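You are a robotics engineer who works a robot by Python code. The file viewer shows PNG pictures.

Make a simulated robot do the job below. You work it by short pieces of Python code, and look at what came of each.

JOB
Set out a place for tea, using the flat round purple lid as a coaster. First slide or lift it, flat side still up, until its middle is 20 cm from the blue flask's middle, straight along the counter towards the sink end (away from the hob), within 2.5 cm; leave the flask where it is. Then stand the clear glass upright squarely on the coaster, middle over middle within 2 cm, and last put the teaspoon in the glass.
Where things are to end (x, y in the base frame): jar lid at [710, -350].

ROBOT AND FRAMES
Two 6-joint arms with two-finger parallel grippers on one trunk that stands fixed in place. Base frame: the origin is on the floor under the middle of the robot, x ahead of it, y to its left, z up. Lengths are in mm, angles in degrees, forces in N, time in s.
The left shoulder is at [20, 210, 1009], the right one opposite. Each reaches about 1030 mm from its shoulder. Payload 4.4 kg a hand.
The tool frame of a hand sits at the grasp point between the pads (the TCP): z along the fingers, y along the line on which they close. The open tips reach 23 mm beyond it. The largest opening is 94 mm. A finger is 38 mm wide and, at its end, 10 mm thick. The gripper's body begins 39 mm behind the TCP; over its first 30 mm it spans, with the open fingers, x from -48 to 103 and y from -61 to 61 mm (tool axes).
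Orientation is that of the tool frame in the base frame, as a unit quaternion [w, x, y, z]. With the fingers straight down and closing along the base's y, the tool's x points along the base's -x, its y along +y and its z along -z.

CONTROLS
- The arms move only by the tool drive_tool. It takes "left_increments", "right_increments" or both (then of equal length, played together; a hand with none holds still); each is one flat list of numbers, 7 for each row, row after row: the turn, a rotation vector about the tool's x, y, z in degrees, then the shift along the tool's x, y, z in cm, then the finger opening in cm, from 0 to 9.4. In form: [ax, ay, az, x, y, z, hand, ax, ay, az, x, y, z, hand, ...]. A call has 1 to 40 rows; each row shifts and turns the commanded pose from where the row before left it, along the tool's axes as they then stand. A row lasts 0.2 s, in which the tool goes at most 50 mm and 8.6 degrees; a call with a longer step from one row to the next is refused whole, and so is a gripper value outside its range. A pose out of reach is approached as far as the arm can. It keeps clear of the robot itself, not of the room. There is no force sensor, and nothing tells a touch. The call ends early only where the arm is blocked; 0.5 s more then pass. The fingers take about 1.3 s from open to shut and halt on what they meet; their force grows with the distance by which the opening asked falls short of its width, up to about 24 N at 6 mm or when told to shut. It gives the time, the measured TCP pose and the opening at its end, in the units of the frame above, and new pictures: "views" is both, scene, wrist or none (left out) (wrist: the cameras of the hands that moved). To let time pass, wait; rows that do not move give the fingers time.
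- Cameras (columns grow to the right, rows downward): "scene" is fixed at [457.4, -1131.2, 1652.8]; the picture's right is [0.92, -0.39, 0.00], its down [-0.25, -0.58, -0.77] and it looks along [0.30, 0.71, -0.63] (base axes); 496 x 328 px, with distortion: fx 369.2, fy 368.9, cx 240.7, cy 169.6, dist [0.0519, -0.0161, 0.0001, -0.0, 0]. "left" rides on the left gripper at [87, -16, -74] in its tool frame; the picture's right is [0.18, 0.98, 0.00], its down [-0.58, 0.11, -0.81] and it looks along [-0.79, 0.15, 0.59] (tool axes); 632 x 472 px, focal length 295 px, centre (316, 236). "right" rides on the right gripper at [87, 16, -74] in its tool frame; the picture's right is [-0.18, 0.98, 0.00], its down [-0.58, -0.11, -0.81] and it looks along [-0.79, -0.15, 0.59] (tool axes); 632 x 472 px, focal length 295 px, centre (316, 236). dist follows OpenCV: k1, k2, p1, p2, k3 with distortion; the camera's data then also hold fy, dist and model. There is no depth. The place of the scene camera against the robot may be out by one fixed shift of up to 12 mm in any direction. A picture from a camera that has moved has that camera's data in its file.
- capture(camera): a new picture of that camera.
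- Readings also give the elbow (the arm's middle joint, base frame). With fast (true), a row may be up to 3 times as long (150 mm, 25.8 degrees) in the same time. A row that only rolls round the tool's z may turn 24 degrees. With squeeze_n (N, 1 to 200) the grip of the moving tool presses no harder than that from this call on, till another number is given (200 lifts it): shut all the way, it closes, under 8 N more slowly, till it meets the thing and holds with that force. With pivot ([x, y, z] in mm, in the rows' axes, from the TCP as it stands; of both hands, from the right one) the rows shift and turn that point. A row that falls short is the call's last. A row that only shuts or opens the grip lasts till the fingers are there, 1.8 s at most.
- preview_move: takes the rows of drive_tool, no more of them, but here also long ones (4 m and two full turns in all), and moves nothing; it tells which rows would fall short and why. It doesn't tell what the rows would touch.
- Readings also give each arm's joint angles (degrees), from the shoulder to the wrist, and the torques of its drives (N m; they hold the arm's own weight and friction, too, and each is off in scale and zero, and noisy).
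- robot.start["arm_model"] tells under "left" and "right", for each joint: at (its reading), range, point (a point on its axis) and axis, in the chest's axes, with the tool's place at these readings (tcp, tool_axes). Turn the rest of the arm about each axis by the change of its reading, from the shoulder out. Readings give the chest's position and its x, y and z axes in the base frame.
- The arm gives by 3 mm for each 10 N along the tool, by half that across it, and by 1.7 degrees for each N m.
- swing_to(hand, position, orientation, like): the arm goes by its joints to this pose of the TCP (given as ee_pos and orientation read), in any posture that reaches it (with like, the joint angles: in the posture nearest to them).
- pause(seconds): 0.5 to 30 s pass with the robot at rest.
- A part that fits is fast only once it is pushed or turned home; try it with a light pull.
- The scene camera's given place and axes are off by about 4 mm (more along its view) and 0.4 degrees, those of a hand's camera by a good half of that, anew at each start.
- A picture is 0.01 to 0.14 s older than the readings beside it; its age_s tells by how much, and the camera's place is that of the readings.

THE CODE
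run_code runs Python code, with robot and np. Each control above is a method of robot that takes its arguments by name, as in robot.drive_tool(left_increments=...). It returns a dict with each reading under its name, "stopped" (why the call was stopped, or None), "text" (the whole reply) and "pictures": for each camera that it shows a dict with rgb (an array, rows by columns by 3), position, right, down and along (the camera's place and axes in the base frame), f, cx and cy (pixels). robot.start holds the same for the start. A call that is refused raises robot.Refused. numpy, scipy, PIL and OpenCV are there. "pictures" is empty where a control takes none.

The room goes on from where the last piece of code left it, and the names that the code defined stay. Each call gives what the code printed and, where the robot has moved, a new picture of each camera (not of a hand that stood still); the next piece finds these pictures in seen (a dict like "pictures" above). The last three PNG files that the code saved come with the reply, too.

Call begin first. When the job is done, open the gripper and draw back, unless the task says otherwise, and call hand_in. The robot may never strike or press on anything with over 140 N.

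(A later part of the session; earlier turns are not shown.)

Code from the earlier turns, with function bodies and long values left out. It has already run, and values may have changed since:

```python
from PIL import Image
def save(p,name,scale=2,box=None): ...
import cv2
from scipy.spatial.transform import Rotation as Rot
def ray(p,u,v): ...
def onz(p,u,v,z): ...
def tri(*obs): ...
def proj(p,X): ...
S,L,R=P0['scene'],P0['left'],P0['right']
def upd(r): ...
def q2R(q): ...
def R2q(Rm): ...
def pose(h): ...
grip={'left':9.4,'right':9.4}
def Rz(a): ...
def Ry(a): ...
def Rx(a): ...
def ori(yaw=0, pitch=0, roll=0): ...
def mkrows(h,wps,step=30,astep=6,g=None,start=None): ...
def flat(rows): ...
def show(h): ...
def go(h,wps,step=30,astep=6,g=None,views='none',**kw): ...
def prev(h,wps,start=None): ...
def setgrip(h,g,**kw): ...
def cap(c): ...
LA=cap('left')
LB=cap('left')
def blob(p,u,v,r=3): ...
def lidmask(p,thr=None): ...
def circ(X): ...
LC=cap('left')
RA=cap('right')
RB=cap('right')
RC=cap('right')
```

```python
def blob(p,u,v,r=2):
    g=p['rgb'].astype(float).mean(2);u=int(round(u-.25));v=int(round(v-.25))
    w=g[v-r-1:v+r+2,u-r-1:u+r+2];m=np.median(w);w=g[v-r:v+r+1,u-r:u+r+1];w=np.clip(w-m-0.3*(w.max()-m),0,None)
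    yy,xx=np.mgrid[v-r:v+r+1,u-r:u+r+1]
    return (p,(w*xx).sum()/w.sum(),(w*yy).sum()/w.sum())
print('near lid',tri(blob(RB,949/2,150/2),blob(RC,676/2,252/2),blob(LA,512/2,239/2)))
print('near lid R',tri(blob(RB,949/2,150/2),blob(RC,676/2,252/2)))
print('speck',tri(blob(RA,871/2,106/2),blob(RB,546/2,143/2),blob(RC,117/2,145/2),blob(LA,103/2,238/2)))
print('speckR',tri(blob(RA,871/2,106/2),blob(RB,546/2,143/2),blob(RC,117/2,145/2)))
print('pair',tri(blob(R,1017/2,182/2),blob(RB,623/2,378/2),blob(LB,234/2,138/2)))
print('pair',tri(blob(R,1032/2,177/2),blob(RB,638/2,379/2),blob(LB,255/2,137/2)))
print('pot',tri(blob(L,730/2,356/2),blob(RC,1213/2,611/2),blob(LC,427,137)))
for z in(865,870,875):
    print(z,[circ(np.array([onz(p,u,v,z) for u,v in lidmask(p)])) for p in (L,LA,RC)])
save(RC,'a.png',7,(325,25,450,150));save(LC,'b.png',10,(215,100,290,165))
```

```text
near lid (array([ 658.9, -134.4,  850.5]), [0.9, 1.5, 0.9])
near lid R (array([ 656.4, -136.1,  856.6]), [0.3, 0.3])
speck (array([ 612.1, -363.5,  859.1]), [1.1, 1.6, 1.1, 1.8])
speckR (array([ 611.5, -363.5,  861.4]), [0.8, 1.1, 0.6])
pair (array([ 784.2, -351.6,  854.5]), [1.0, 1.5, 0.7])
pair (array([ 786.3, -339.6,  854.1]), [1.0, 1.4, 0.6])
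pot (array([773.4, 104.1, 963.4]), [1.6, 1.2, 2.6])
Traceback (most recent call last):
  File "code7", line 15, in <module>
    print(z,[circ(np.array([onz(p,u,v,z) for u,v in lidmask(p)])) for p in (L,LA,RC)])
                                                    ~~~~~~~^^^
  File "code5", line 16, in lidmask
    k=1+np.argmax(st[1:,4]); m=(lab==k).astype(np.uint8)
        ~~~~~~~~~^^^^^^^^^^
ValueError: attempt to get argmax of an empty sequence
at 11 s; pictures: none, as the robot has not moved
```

```python
from scipy.optimize import least_squares
X0,X1,Y0,Y1=500,1100,-800,250
def rect(p,z,res=1.0,box=None):
    x0,x1,y0,y1=box or (X0,X1,Y0,Y1)
    xs=np.arange(x0,x1,res);ys=np.arange(y0,y1,res)
    XX,YY=np.meshgrid(xs,ys,indexing='ij')
    P=np.c_[XX.ravel(),YY.ravel(),np.full(XX.size,z)]
    uv=proj(p,P); uv[((P-p['position'])@p['along'])<20]=-100
    uv=uv.reshape(XX.shape+(2,)).astype(np.float32)
    return cv2.remap(p['rgb'],uv[...,0],uv[...,1],cv2.INTER_CUBIC),uv
def gmask(h):
    m=np.ones((472,632),np.uint8)
    poly=np.array([[0,472],[60,380],[75,285],[100,250],[155,152],[195,152],[232,215],[220,275],[430,252],[412,190],[425,110],[465,110],[562,250],[540,360],[632,472]])
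    if h=='left': poly=np.c_[632-poly[:,0],poly[:,1]]
    cv2.fillPoly(m,[poly.astype(np.int32)],0); m[250:]=0; m[:3]=0;m[:,:3]=0;m[:,-3:]=0
    return m
def prep(p,h,z=856):
    im,uv=rect(p,z); m=cv2.remap(gmask(h),uv[...,0],uv[...,1],cv2.INTER_NEAREST)
    g=im.astype(np.float32).mean(2); m=m*(g<95)
    g=np.log(g+10); g=cv2.GaussianBlur(g,(0,0),1.2)-cv2.GaussianBlur(g,(0,0),7)
    return g,m.astype(np.uint8)
views=[(L,'left'),(LA,'left'),(LB,'left'),(LC,'left'),(R,'right'),(RA,'right'),(RB,'right'),(RC,'right')]
def matches(views,z=856):
    pr=[prep(p,h,z) for p,h in views];M=[];W=18;Sx=9
    for a in range(len(views)):
        for b in range(a+1,len(views)):
            ga,ma=pr[a];gb,mb=pr[b]
            ok=cv2.erode(ma*mb,np.ones((2*(W+Sx)+1,)*2,np.uint8),borderValue=0)
            for i in range(W+Sx,ga.shape[0]-W-Sx,24):
                for j in range(W+Sx,ga.shape[1]-W-Sx,24):
                    if not ok[i,j] or X0+i<545: continue
                    c=cv2.matchTemplate(gb[i-W-Sx:i+W+Sx+1,j-W-Sx:j+W+Sx+1],ga[i-W:i+W+1,j-W:j+W+1],cv2.TM_CCOEFF_NORMED)
                    k=np.unravel_index(c.argmax(),c.shape)
                    if c[k]<0.7 or min(k)==0 or max(k)==2*Sx: continue
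                    di=k[0]-Sx+0.5*(c[k[0]-1,k[1]]-c[k[0]+1,k[1]])/(c[k[0]-1,k[1]]-2*c[k]+c[k[0]+1,k[1]])
                    dj=k[1]-Sx+0.5*(c[k[0],k[1]-1]-c[k[0],k[1]+1])/(c[k[0],k[1]-1]-2*c[k]+c[k[0],k[1]+1])
                    M.append((a,b,*proj(views[a][0],[X0+i,Y0+j,z])[0],*proj(views[b][0],[X0+i+di,Y0+j+dj,z])[0]))
    return np.array(M)
def corr(p,e):
    A=np.c_[p['right'],p['down'],p['along']];q=dict(p)
    q['position']=p['position']+A@e[:3];A2=A@Rot.from_rotvec(np.radians(e[3:6])).as_matrix()
    q['right'],q['down'],q['along']=A2.T;return q
def onzv(p,uv,z):
    d=p['along']+((uv[:,0]-p['cx'])/p['f'])[:,None]*p['right']+((uv[:,1]-p['cy'])/p['f'])[:,None]*p['down']
    return p['position']+d*((z-p['position'][2])/d[:,2])[:,None]
def ba(views,M):
    n=len(views)
    def cams(x): return [corr(p,(x[1:7] if h=='left' else x[7:13])+x[13+6*i:19+6*i]) for i,(p,h) in enumerate(views)]
    def f(x):
        C=cams(x);r=[]
        for a,b in sorted(set(map(tuple,M[:,:2].astype(int)))):
            m=M[(M[:,0]==a)&(M[:,1]==b)]
            d=(onzv(C[a],m[:,2:4],x[0])-onzv(C[b],m[:,4:6],x[0]))[:,:2].ravel()/0.6
            r.append(d/(1+d*d/4)**.25)
        r.append(x[1:13]/np.array([1.5]*3+[.2]*3+[1.5]*3+[.2]*3));r.append(x[13:]/np.tile([.4]*3+[.08]*3,n))
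        return np.concatenate(r)
    s=least_squares(f,np.r_[856,np.zeros(12+6*n)])
    cov=np.linalg.inv(s.jac.T@s.jac)
    print('n',len(M),'h',s.x[0],'+-',cov[0,0]**.5,'rms',np.sqrt(np.mean(s.fun**2)));print(np.round(s.x[1:].reshape(-1,6),2).tolist())
    return s.x,cams(s.x)
M=matches(views)
from collections import Counter
print(Counter(map(tuple,M[:,:2].astype(int).tolist())))
xba,C=ba(views,M)
```

```text
Counter({(4, 5): 89, (0, 3): 86, (3, 6): 86, (5, 6): 85, (4, 6): 81, (0, 2): 80, (1, 3): 67, (0, 6): 63, (2, 3): 59, (3, 4): 55, (0, 1): 51, (3, 5): 45, (1, 7): 41, (3, 7): 39, (1, 6): 33, (6, 7): 27, (2, 6): 26, (5, 7): 21, (1, 2): 20, (2, 4): 16, (0, 5): 15, (1, 5): 14, (2, 5): 14, (0, 4): 13, (0, 7): 11, (1, 4): 5, (4, 7): 5, (2, 7): 2})
n 1149 h 860.1858960038252 +- 0.9563134359933629 rms 0.5741903529945186
[[-3.65, 0.67, 1.23, -0.2, 0.15, 0.14], [2.02, 2.05, 0.44, -0.03, 0.08, 0.04], [-0.4, 0.29, -0.59, 0.04, 0.01, 0.0], [0.08, 0.28, 0.14, -0.02, 0.07, -0.06], [0.19, 0.58, -0.21, -0.07, -0.03, 0.09], [-0.13, -1.1, 0.74, 0.02, -0.02, -0.01], [0.16, 0.03, -0.39, 0.05, 0.01, 0.12], [-0.62, -0.28, 0.23, 0.02, -0.08, 0.0], [0.59, 0.36, -0.42, -0.04, 0.05, 0.01], [0.02, 0.05, 0.6, -0.04, 0.04, -0.12]]
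at 11 s; pictures: none, as the robot has not moved
```

```python
EC={'left':xba[1:7],'right':xba[7:13]}
H=860.
def lidmask(p,t=None):
    im=p['rgb'].astype(int)
    m=((im[...,2]-im[...,1]>10)&(im[...,2]>90)&(im[...,0]>=im[...,1]-15)).astype(np.uint8)
    n,lab,st,c=cv2.connectedComponentsWithStats(m)
    k=1+np.argmax(st[1:,4]); m=(lab==k)
    lev=np.median(im[...,2][m]); m=(m&(im[...,2]>0.8*lev)).astype(np.uint8)
    m=cv2.morphologyEx(m,cv2.MORPH_OPEN,np.ones((5,5),np.uint8))
    cs,_=cv2.findContours(m,cv2.RETR_EXTERNAL,cv2.CHAIN_APPROX_NONE)
    return max(cs,key=len)[:,0,:].astype(float)
for z in(868,872,876):
    print(z,[circ(onzv(p,lidmask(p),z)) for p in (C[0],C[1],C[3],C[7])])
def overlay(p,curves,name,box,scale):
    im=np.array(Image.fromarray(p['rgb']).crop(box).resize((int((box[2]-box[0])*scale),int((box[3]-box[1])*scale)),Image.LANCZOS))
    for X in curves:
        uv=(proj(p,X)+.5-np.array(box[:2]))*scale
        for u,v in uv: cv2.circle(im,(int(u),int(v)),1,(255,0,0),-1)
    Image.fromarray(im).save(name)
def ring(x,y,z,r,n=48):
    t=np.linspace(0,2*np.pi,n,endpoint=False);return np.c_[x+r*np.cos(t),y+r*np.sin(t),np.full(n,z)]
cv=[ring(625,-96,872,37),ring(625,-96,860,38)]
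overlay(C[7],cv,'a.png',(325,25,450,150),7);overlay(C[3],cv,'b.png',(215,100,290,165),10)
```

```text
868 [(array([629.4, -99.1]), np.float64(37.4), np.float64(0.39)), (array([629.6, -97. ]), np.float64(37.6), np.float64(0.38)), (array([ 627.3, -103.7]), np.float64(36.2), np.float64(1.64)), (array([627.4, -96.1]), np.float64(36.4), np.float64(2.44))]
872 [(array([628.1, -97.1]), np.float64(37.0), np.float64(0.39)), (array([628.4, -96.4]), np.float64(37.1), np.float64(0.38)), (array([626.4, -99.4]), np.float64(35.8), np.float64(1.62)), (array([626.1, -96.8]), np.float64(35.8), np.float64(2.4))]
876 [(array([626.9, -95.1]), np.float64(36.6), np.float64(0.39)), (array([627.2, -95.9]), np.float64(36.7), np.float64(0.37)), (array([625.5, -95.2]), np.float64(35.4), np.float64(1.6)), (array([624.8, -97.6]), np.float64(35.2), np.float64(2.36))]
at 11 s; pictures: a.png, b.png
```

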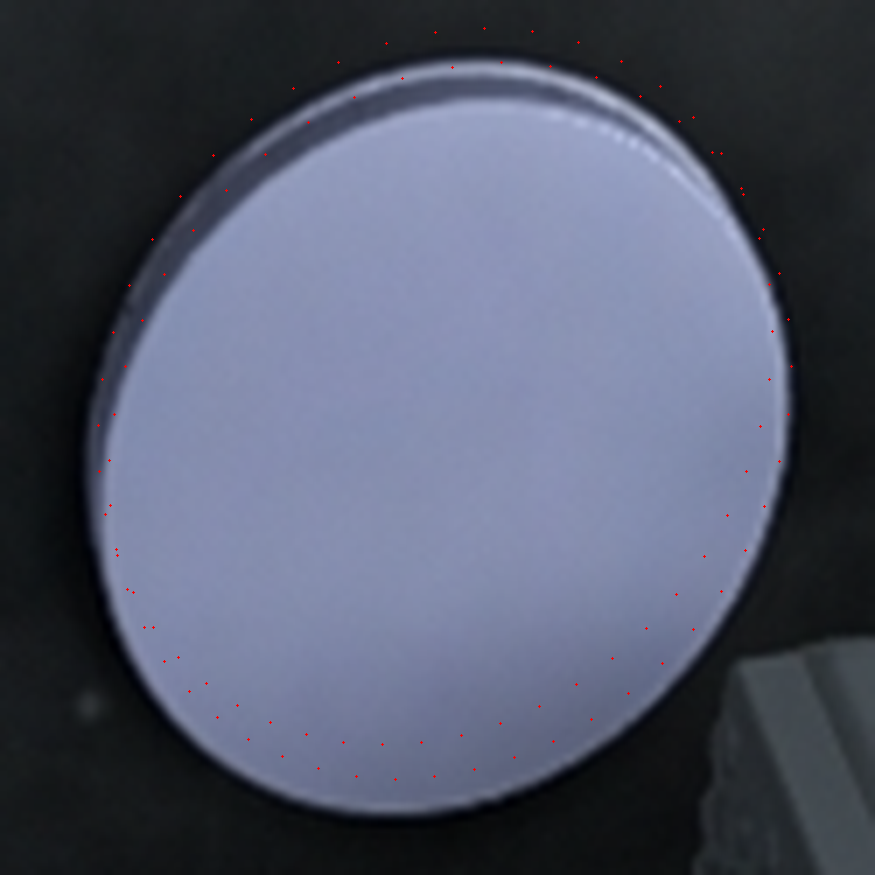

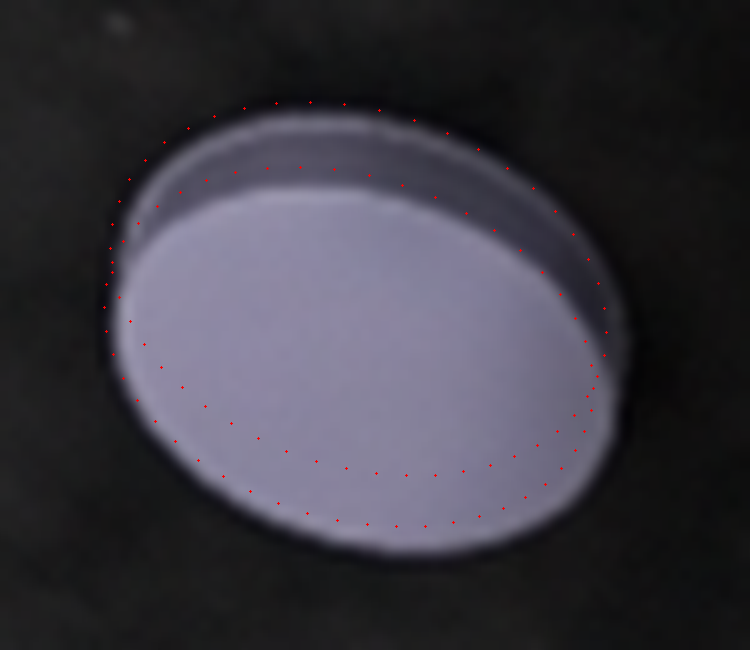

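```python
def capc(c):
    p=cap(c); return corr(p,EC[c]) if c in EC else p
go('right',[((628,-96,990),ori(10,0)),((628,-96,932),None)],step=20)
p=capc('right');pl=capc('left')
cv=[ring(628,-96,874,37),ring(628,-96,860,38)]
overlay(p,cv,'a.png',(0,0,632,300),2);overlay(pl,cv,'b.png',(170,70,340,240),5)
```

```text
right pos [628.5 -95.3 931.7] z [0.006, 0.003, -1.0] y [-0.179, 0.984, 0.001] gap 93.8 joints [-18.8, 42.8, 0.0, 102.1, -27.3, 44.9, 29.6] tq [-11.05, -22.48, 2.86, -4.1, -1.02, 0.07, 0.11] elbow [348.0, -212.7, 1343.2] stopped None
at 13 s; pictures: scene, right, a.png, b.png
```

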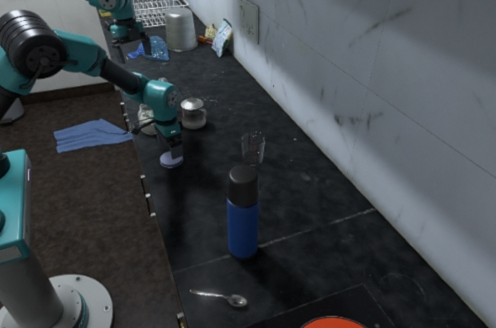

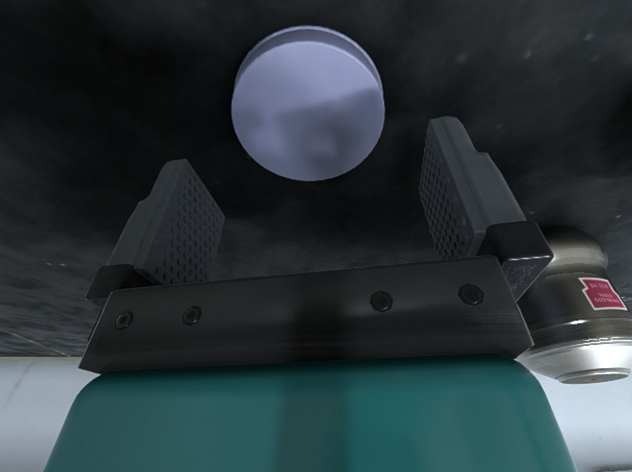

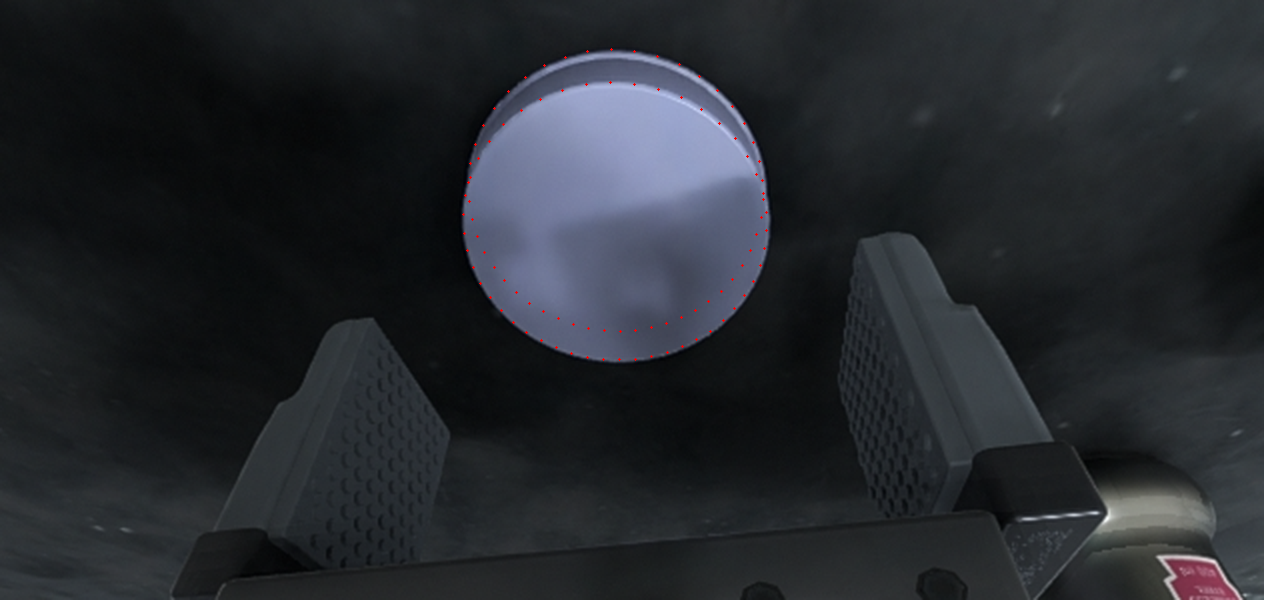

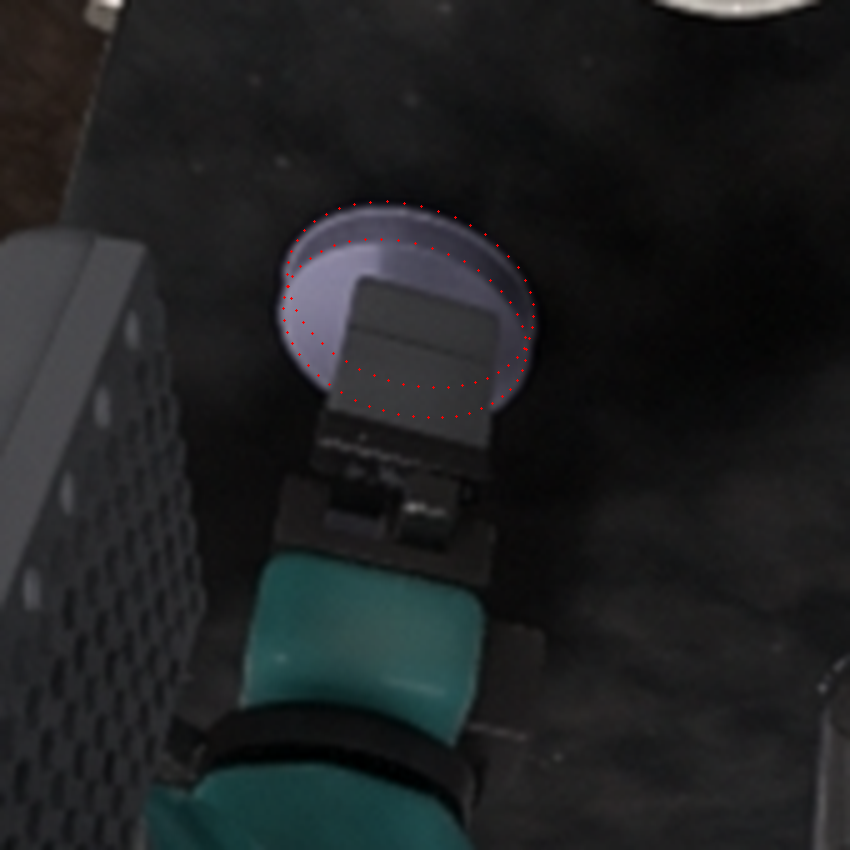

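```python
go('right',[((628,-96,900),ori(10,0))],step=12)
go('right',[((628,-96,886),ori(10,0))],step=5)
setgrip('right',0,squeeze_n=12)
upd(robot.pause(seconds=0.5));show('right')
```

```text
right pos [628.6 -96.2 898.7] z [-0.004, -0.0, -1.0] y [-0.173, 0.985, 0.0] gap 93.8 joints [-17.7, 45.2, 0.0, 103.0, -29.1, 42.1, 31.4] tq [-11.76, -23.34, 2.88, -3.91, -0.97, 0.09, 0.17] elbow [363.4, -211.8, 1328.9] stopped None
right pos [628.  -95.9 887.3] z [-0.004, -0.0, -1.0] y [-0.173, 0.985, 0.0] gap 93.8 joints [-17.3, 46.1, 0.0, 103.5, -30.0, 40.7, 32.2] tq [-11.71, -23.56, 2.69, -3.84, -0.94, 0.07, 0.19] elbow [366.4, -206.1, 1324.0] stopped None
right pos [627.8 -96.  887.6] z [-0.002, -0.0, -1.0] y [-0.173, 0.985, 0.0] gap 73.6 joints [-17.3, 46.1, 0.0, 103.7, -30.2, 40.6, 32.4] tq [-11.57, -22.89, 3.06, -4.14, -0.87, 0.11, 0.17] elbow [366.4, -206.1, 1324.0] stopped None
right pos [627.9 -96.  887.6] z [-0.002, -0.0, -1.0] y [-0.173, 0.985, 0.0] gap 73.6 joints [-17.3, 46.1, 0.0, 103.6, -30.2, 40.6, 32.4] tq [-11.6, -23.22, 2.56, -4.08, -0.92, 0.08, 0.2] elbow [366.4, -206.1, 1324.0] stopped None
at 17 s; pictures: scene, right
```

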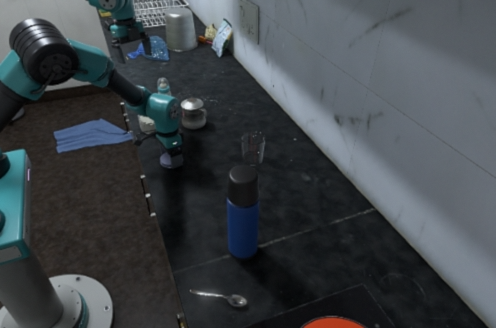

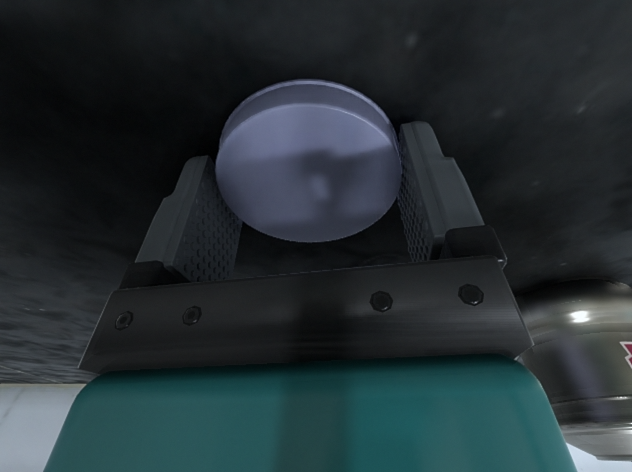

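```python
go('right',[((628,-96,922),ori(10,0))],step=10)
cv=[ring(710,-550,z,37,40) for z in (860,1040,1120)]
overlay(C[4],cv,'a.png',(320,70,460,260),5);overlay(C[6],cv,'b.png',(0,120,220,360),4)
```

```text
right pos [628.5 -95.  922. ] z [-0.002, -0.0, -1.0] y [-0.173, 0.985, 0.0] gap 73.6 joints [-18.6, 43.5, 0.0, 102.3, -27.7, 44.4, 30.4] tq [-11.41, -22.76, 2.46, -4.79, -0.97, 0.16, 0.11] elbow [352.4, -210.4, 1336.0] stopped None
at 18 s; pictures: scene, right, a.png, b.png
```

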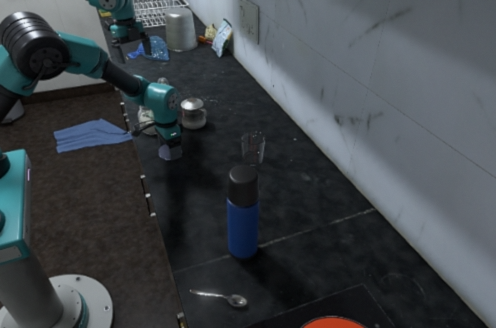

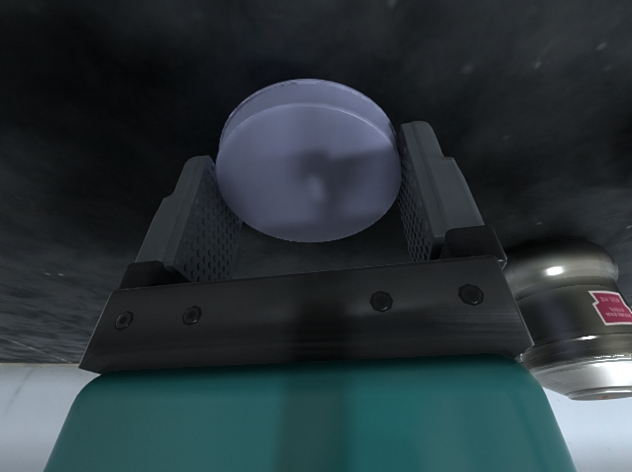

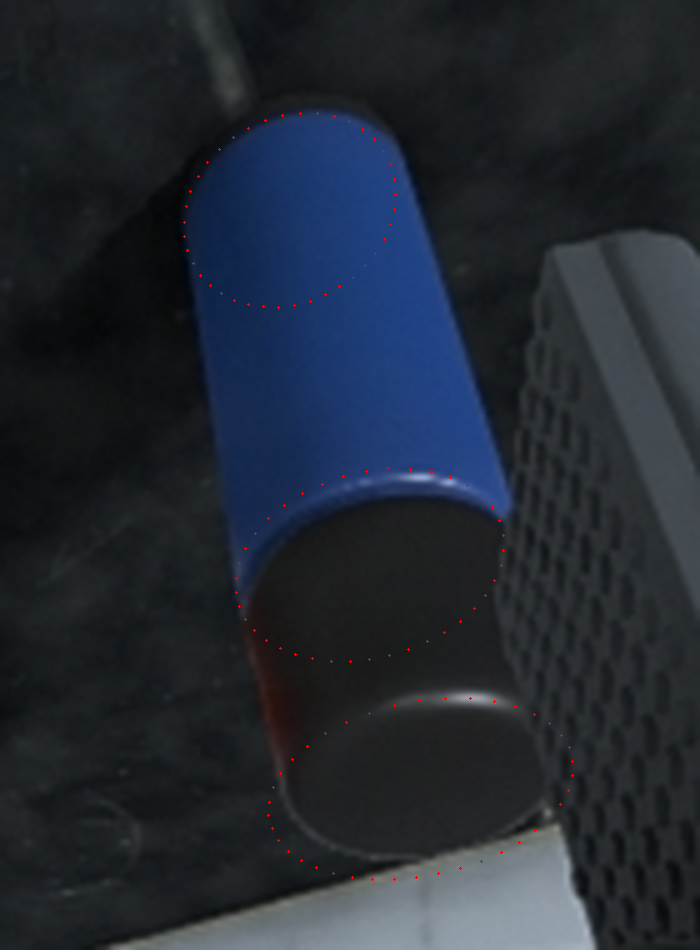

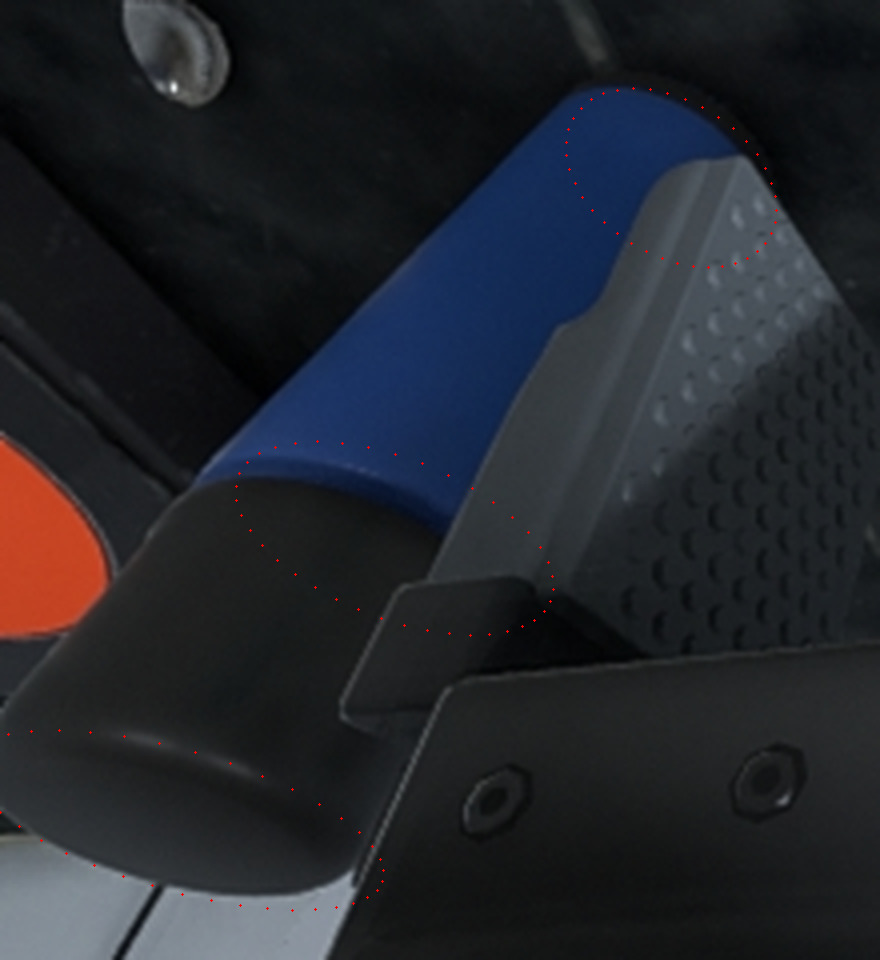

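```python
prev('right',[((709,-350,922),ori(0,0)),((709,-350,887),None)])
go('right',[((709,-350,922),ori(0,0))],step=20)
go('right',[((709,-350,902),ori(0,0))],step=10)
```

```text
every row is in reach
right pos [ 707.7 -350.7  921.3] z [0.006, -0.002, -1.0] y [0.002, 1.0, -0.002] gap 73.5 joints [3.2, 44.3, 0.0, 83.8, -25.3, 53.1, 12.3] tq [-13.25, -25.9, 3.31, -4.98, -1.26, 0.08, 0.08] elbow [372.9, -334.9, 1287.1] stopped None
right pos [ 710.2 -350.2  903.5] z [0.0, 0.004, -1.0] y [0.004, 1.0, 0.004] gap 73.5 joints [3.7, 45.9, 0.0, 83.7, -25.5, 52.0, 12.6] tq [-12.56, -25.93, 2.69, -5.2, -1.05, 0.1, 0.13] elbow [385.4, -330.6, 1277.6] stopped None
at 22 s; pictures: scene, right
```

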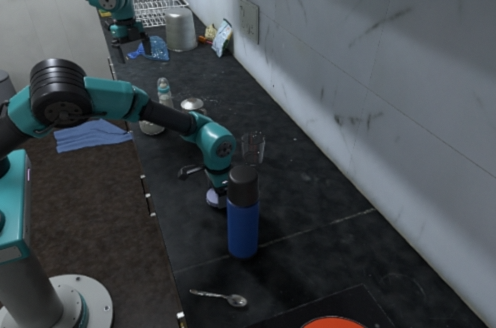

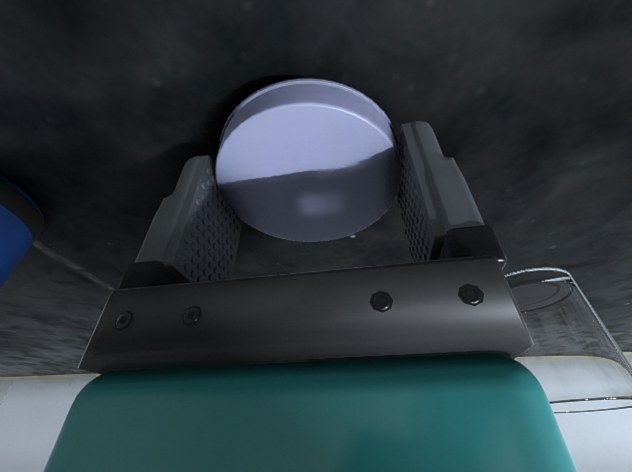

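```python
go('right',[((709.5,-350,886.5),ori(0,0))],step=4)
setgrip('right',9.4)
go('right',[((709.5,-350,935),ori(0,0))],step=12)
RL=capc('right')
cv=[ring(709.5,-350,874,37),ring(709.5,-350,860,38)]
overlay(RL,cv,'a.png',(150,0,470,220),3)
```

```text
right pos [ 709.  -349.7  888. ] z [-0.002, 0.002, -1.0] y [-0.004, 1.0, 0.002] gap 73.6 joints [4.1, 46.8, 0.0, 84.3, -26.2, 50.5, 12.8] tq [-11.52, -24.04, 3.13, -4.41, -0.75, -0.02, 0.11] elbow [387.1, -336.4, 1272.4] stopped None
right pos [ 708.8 -350.   884.2] z [-0.002, 0.002, -1.0] y [-0.004, 1.0, 0.002] gap 93.8 joints [4.2, 47.0, 0.0, 84.4, -26.2, 50.3, 12.8] tq [-12.64, -27.04, 2.98, -4.87, -1.05, 0.12, 0.16] elbow [387.8, -334.7, 1269.5] stopped None
right pos [ 709.  -349.8  935.7] z [-0.0, 0.002, -1.0] y [-0.004, 1.0, 0.002] gap 93.8 joints [2.6, 43.7, 0.0, 82.5, -24.4, 55.4, 11.5] tq [-13.06, -24.73, 2.57, -5.62, -1.11, 0.19, 0.1] elbow [373.5, -330.6, 1293.0] stopped None
at 25 s; pictures: scene, right, a.png
```

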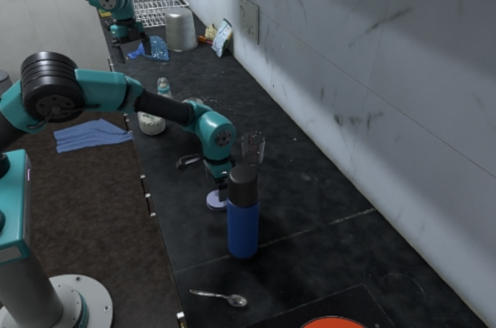

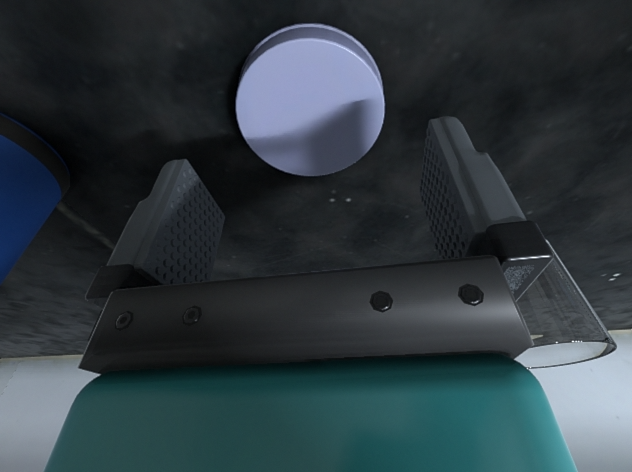

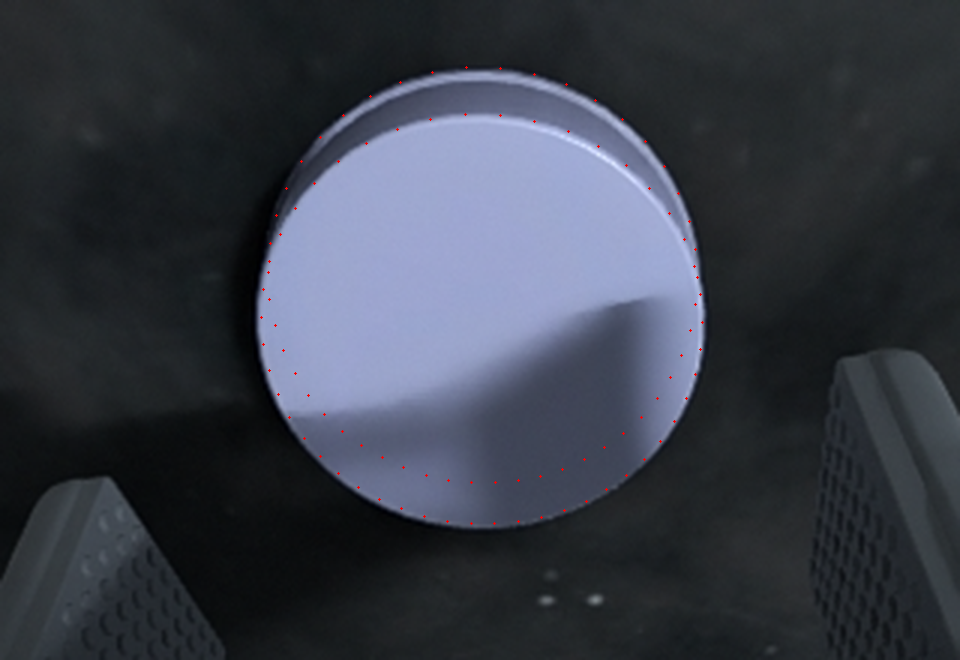

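```python
cmd={h:pose(h) for h in('left','right')}
def go(h,wps,step=30,astep=6,g=None,views='none',**kw):
    if g is not None: grip[h]=g
    p,Rm=cmd[h]
    wps2=[]
    for a,b in wps:
        Rm=Rm if b is None else b; wps2.append((np.array(a,float),Rm))
    rows=mkrows(h,wps2,step,astep,start=cmd[h])
    cmd[h]=wps2[-1]
    for i in range(0,len(rows),40):
        r=upd(robot.drive_tool(**{h+'_increments':flat(rows[i:i+40])},views=views,**kw))
        if r['stopped']: print('STOPPED',r['stopped']);cmd[h]=pose(h);break
    show(h); print('   err',pose(h)[0]-cmd[h][0],np.degrees(Rot.from_matrix(pose(h)[1]@cmd[h][1].T).as_rotvec())); return r
go('right',[((709.5,-350,1000),ori(0,0)),((760,-240,1040),ori(20,10))],step=25)
G1=capc('right')
save(G1,'a.png',5,(200,60,440,280))
rim=np.array([(150,720),(175,640),(290,595),(400,582),(517,603),(650,670),(722,770),(690,860),(600,915),(476,932),(344,915),(220,845)])/8+np.array([225,85])-.5
for z in (940,950,960,970): print(z,circ(onzv(C[2],rim,z)))
base=np.array([(270,222),(320,157),(410,116),(475,108),(560,122),(635,165),(690,225)])/8+np.array([225,85])-.5
print(circ(onzv(C[2],base,861)))
```

```text
right pos [ 761.  -239.4 1039.5] z [0.159, 0.052, -0.986] y [-0.336, 0.942, -0.005] gap 93.8 joints [-8.0, 43.0, 0.0, 73.7, -21.4, 58.0, -2.7] tq [-12.83, -24.59, 2.74, -6.06, -1.21, 0.04, 0.15] elbow [363.1, -273.5, 1320.9] stopped None
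   err [ 1.   0.6 -0.5] [-0.4  0.3 -0.4]
940 (array([ 903.6, -204.8]), np.float64(41.3), np.float64(0.71))
950 (array([ 891.1, -199.1]), np.float64(39.3), np.float64(0.67))
960 (array([ 878.7, -193.4]), np.float64(37.3), np.float64(0.64))
970 (array([ 866.2, -187.7]), np.float64(35.3), np.float64(0.61))
(array([ 889.9, -198. ]), np.float64(34.7), np.float64(0.28))
at 28 s; pictures: scene, right, a.png
```

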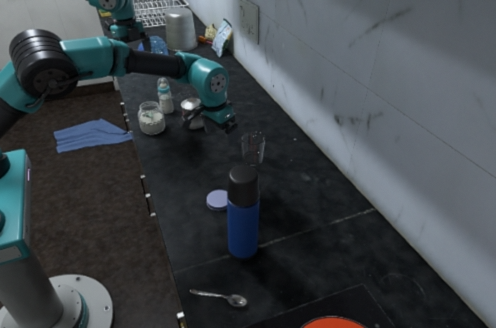

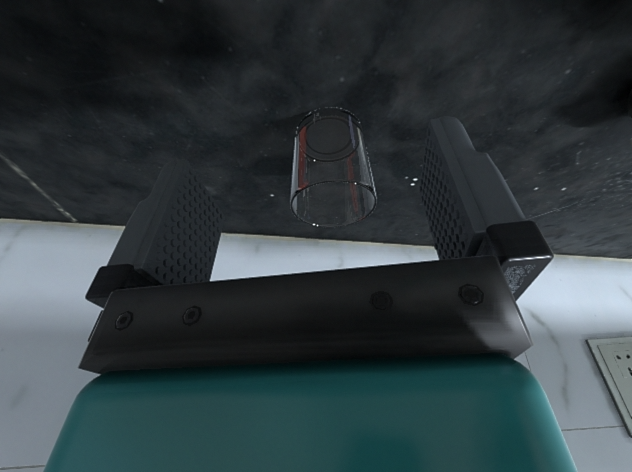

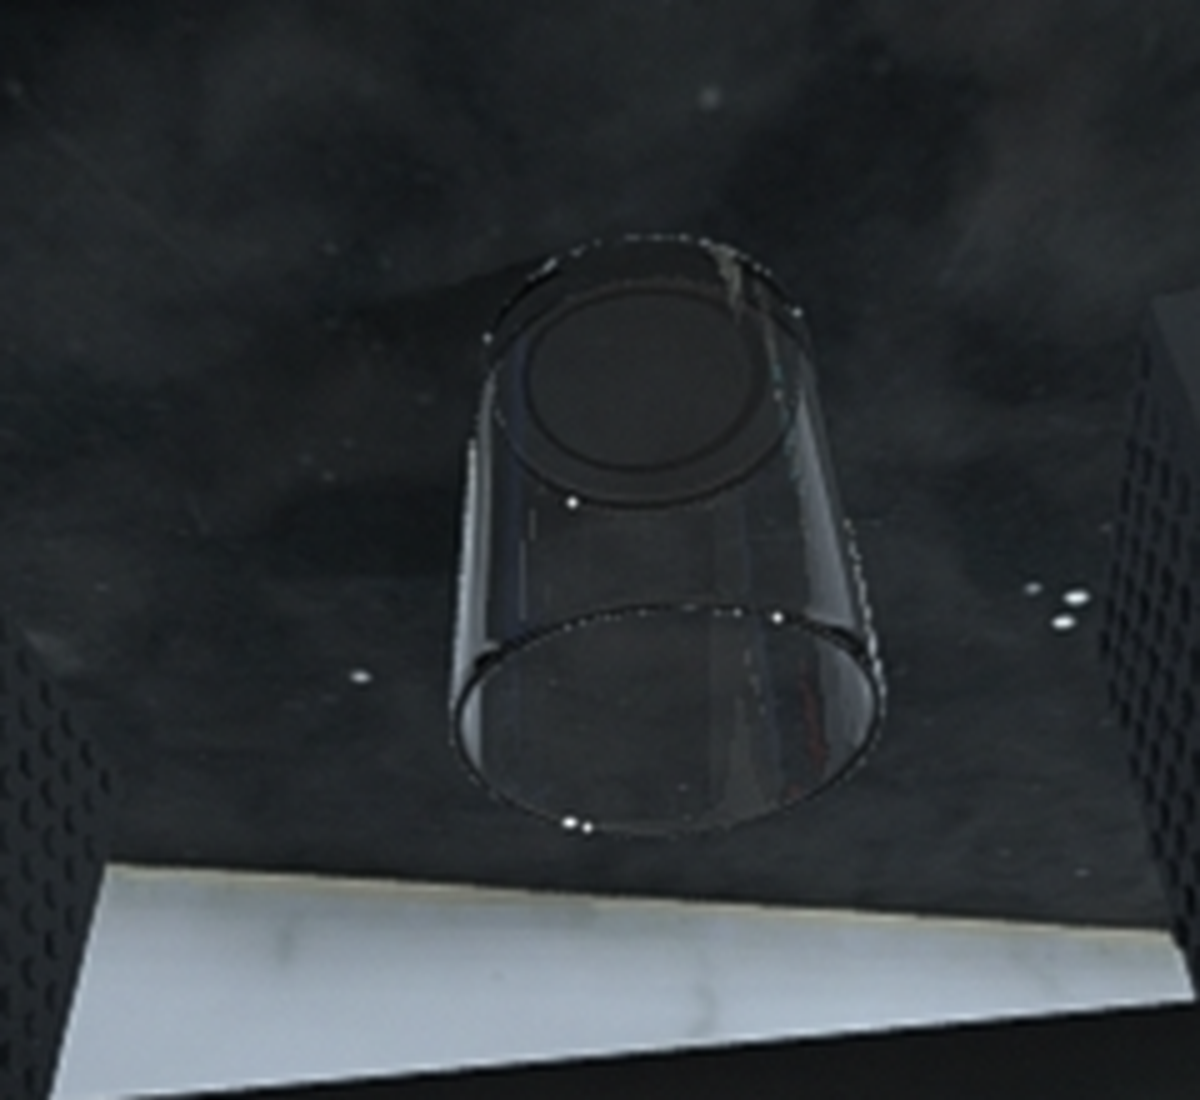

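```python
rim2=np.array([(455,725),(485,660),(570,625),(690,607),(778,617),(850,645),(882,700),(850,765),(770,812),(660,833),(570,822),(490,785)])/5+np.array([200,60])-.5
for z in (945,950,955): print(z,circ(onzv(G1,rim2,z)),circ(onzv(C[2],rim,z)))
base2=np.array([(487,338),(548,266),(598,242),(655,237),(710,243),(765,272),(797,312)])/5+np.array([200,60])-.5
print(circ(onzv(G1,base2,861)))
for pit in (15,20,25,30,40):
    print(pit); prev('right',[((889,-198,1000),ori(0,pit)),((889,-198,925),None),((709.5,-350,940),None)])
```

```text
945 (array([ 902.2, -194. ]), np.float64(40.9), np.float64(0.79)) (array([ 897.3, -201.9]), np.float64(40.3), np.float64(0.69))
950 (array([ 894.6, -195.9]), np.float64(39.5), np.float64(0.77)) (array([ 891.1, -199.1]), np.float64(39.3), np.float64(0.67))
955 (array([ 886.9, -197.9]), np.float64(38.2), np.float64(0.74)) (array([ 884.9, -196.2]), np.float64(38.3), np.float64(0.66))
(array([ 891.3, -197. ]), np.float64(34.4), np.float64(0.18))
15
every row is in reach
20
every row is in reach
25
every row is in reach
30
every row is in reach
40
every row is in reach
at 28 s; pictures: scene
```

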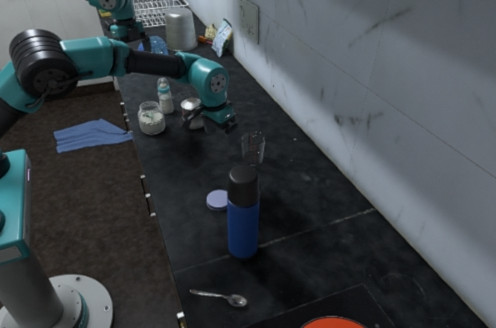

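```python
go('right',[((880,-197.5,1020),ori(0,20)),((885,-197.5,995),None)],step=20)
G2=capc('right')
cv=[ring(890,-197.5,953,39.5),ring(890,-197.5,861,34.5)]
overlay(G2,cv,'a.png',(130,0,500,280),3)
```

```text
right pos [ 885.2 -197.7  995.5] z [0.341, -0.008, -0.94] y [0.001, 1.0, -0.008] gap 93.8 joints [-9.1, 61.7, 0.0, 46.5, -26.9, 57.0, 17.4] tq [-14.85, -29.61, 2.65, -6.6, -1.52, -0.19, 0.15] elbow [442.9, -208.2, 1207.0] stopped None
   err [ 0.2 -0.2  0.5] [-0.5  0.1 -0.1]
at 30 s; pictures: scene, right, a.png
```

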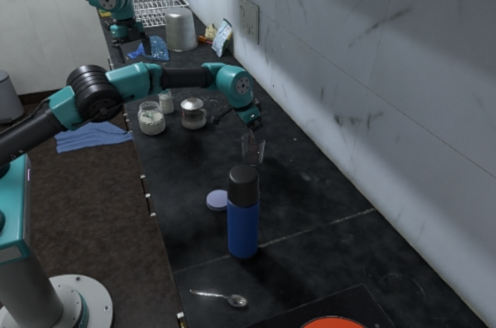

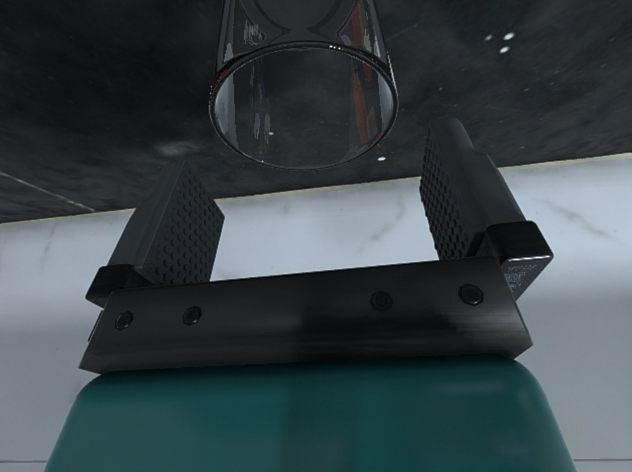

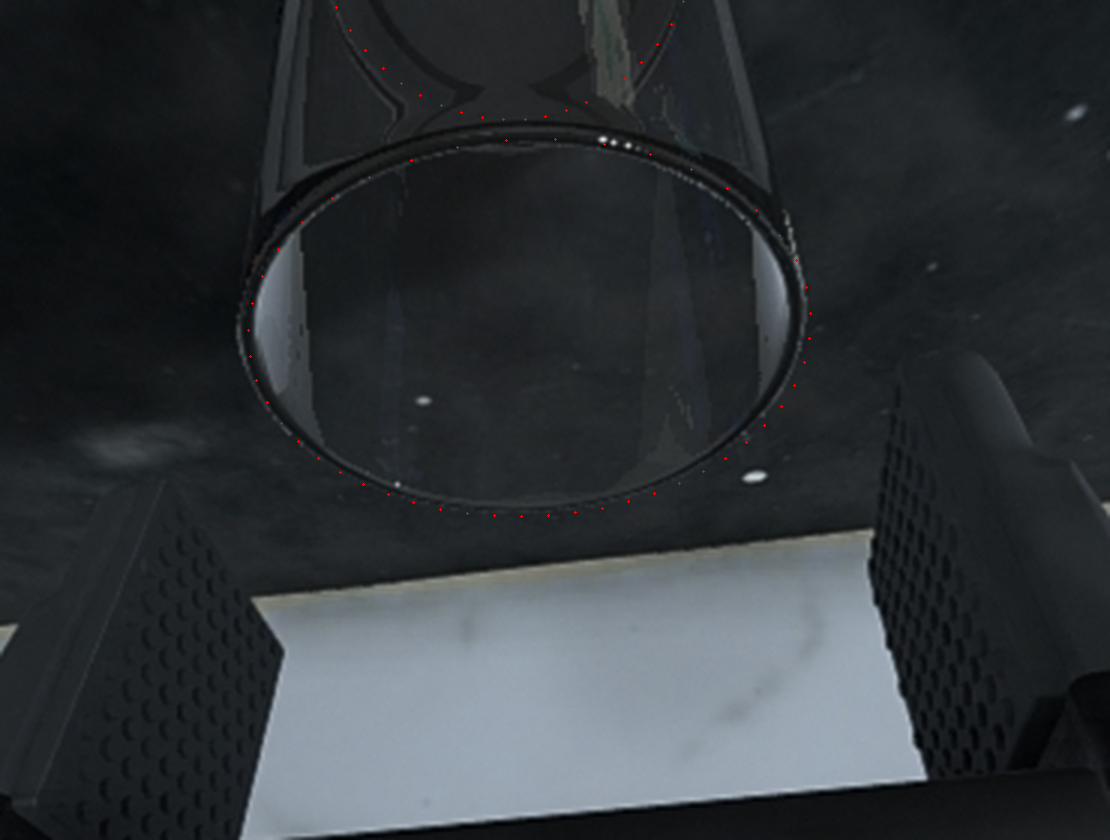

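```python
go('right',[((887,-198.3,960),None),((887,-198.3,936),None)],step=8)
save(cap('right'),'a.png',1.5)
setgrip('right',0,squeeze_n=15)
upd(robot.pause(seconds=0.5));show('right')
G3=capc('right');pg,Rg=pose('right')
overlay(G3,[ring(889.5,-198.3,952.5,40),ring(889.5,-198.3,861,34.5)],'b.png',(130,0,500,280),3)
```

```text
right pos [ 886.9 -200.1  936.2] z [0.341, -0.008, -0.94] y [-0.001, 1.0, -0.008] gap 93.8 joints [-7.4, 63.9, 0.0, 50.4, -28.6, 50.9, 19.2] tq [-15.56, -30.5, 2.52, -6.75, -1.55, -0.19, 0.23] elbow [455.5, -216.2, 1187.9] stopped None
   err [-0.1 -1.8  0.2] [-0.5  0.1  0. ]
right pos [ 887.  -199.9  936.5] z [0.343, -0.004, -0.939] y [-0.001, 1.0, -0.004] gap 79.5 joints [-7.4, 63.8, 0.0, 50.6, -28.4, 50.5, 19.1] tq [-15.06, -30.06, 2.69, -6.55, -1.62, -0.19, 0.19] elbow [453.9, -214.0, 1185.0] stopped None
right pos [ 886.9 -199.9  936.5] z [0.343, -0.004, -0.939] y [-0.001, 1.0, -0.004] gap 79.5 joints [-7.4, 63.8, 0.0, 50.6, -28.4, 50.5, 19.1] tq [-15.17, -30.79, 2.78, -6.24, -1.47, -0.19, 0.15] elbow [453.9, -214.0, 1185.0] stopped None
at 33 s; pictures: scene, right, a.png, b.png
```

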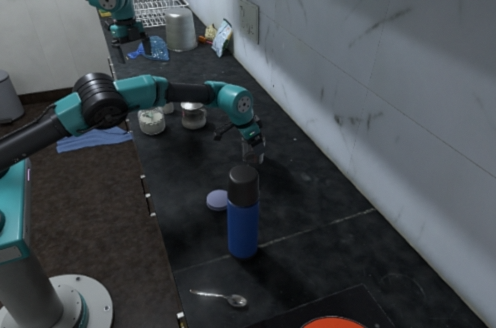

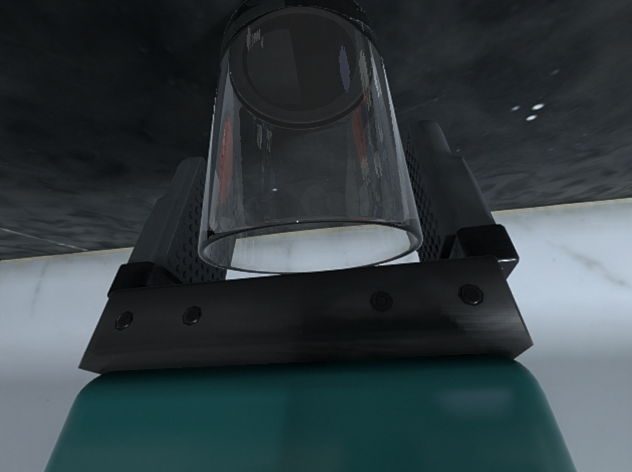

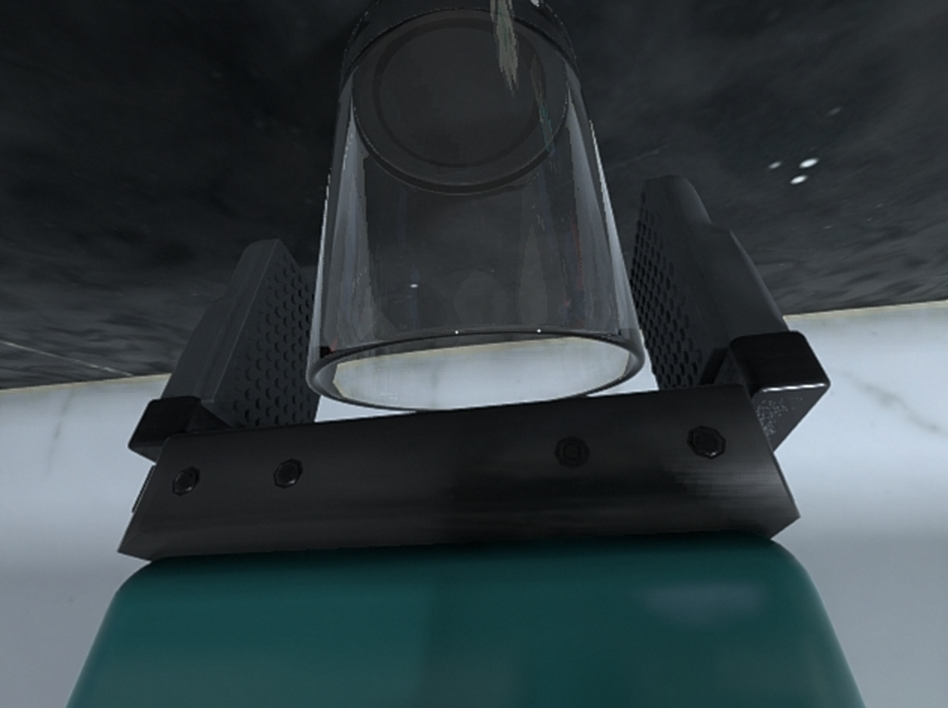

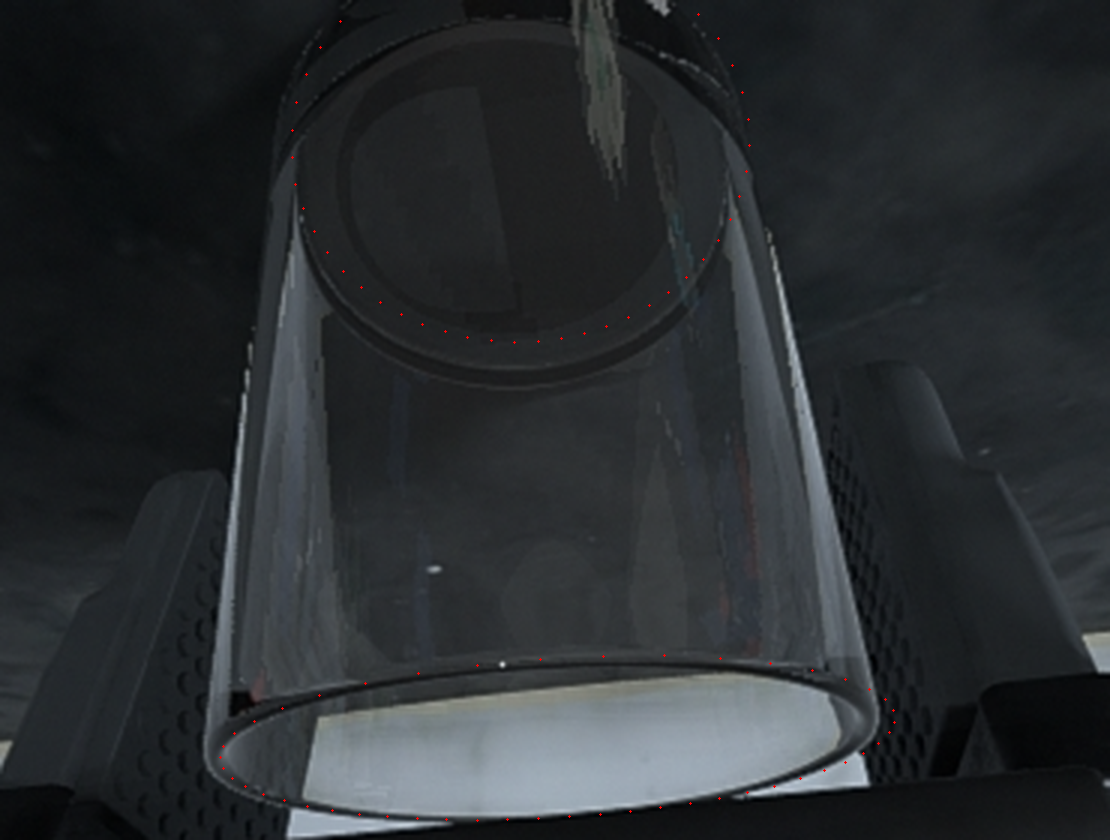

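```python
go('right',[((887,-198.3,946),None)],step=5)
go('right',[((887,-198.3,982),None)],step=10)
def glassrings():
    p,Rm=pose('right')
    return [(X-pg)@Rg@Rm.T+p for X in (ring(889.5,-199.8,952.5,40),ring(889.5,-199.8,861,34.5))]
G4=capc('right');overlay(G4,glassrings(),'a.png',(130,0,500,280),3)
```

```text
right pos [ 888.7 -199.5  946.8] z [0.343, -0.002, -0.939] y [0.0, 1.0, -0.002] gap 79.5 joints [-7.7, 63.4, 0.0, 50.0, -27.9, 51.6, 18.7] tq [-16.02, -32.06, 2.59, -7.5, -1.69, -0.21, 0.12] elbow [449.3, -216.8, 1189.5] stopped None
   err [ 1.7 -1.2  0.8] [-0.1 -0.  -0. ]
right pos [ 886.8 -200.4  983.1] z [0.343, -0.002, -0.939] y [0.0, 1.0, -0.002] gap 79.5 joints [-8.6, 62.1, 0.0, 47.2, -26.8, 55.5, 17.4] tq [-16.38, -31.37, 2.56, -7.43, -1.64, -0.2, 0.12] elbow [447.2, -213.3, 1201.0] stopped None
   err [-0.2 -2.1  1.1] [-0.1 -0.  -0. ]
at 36 s; pictures: scene, right, a.png
```

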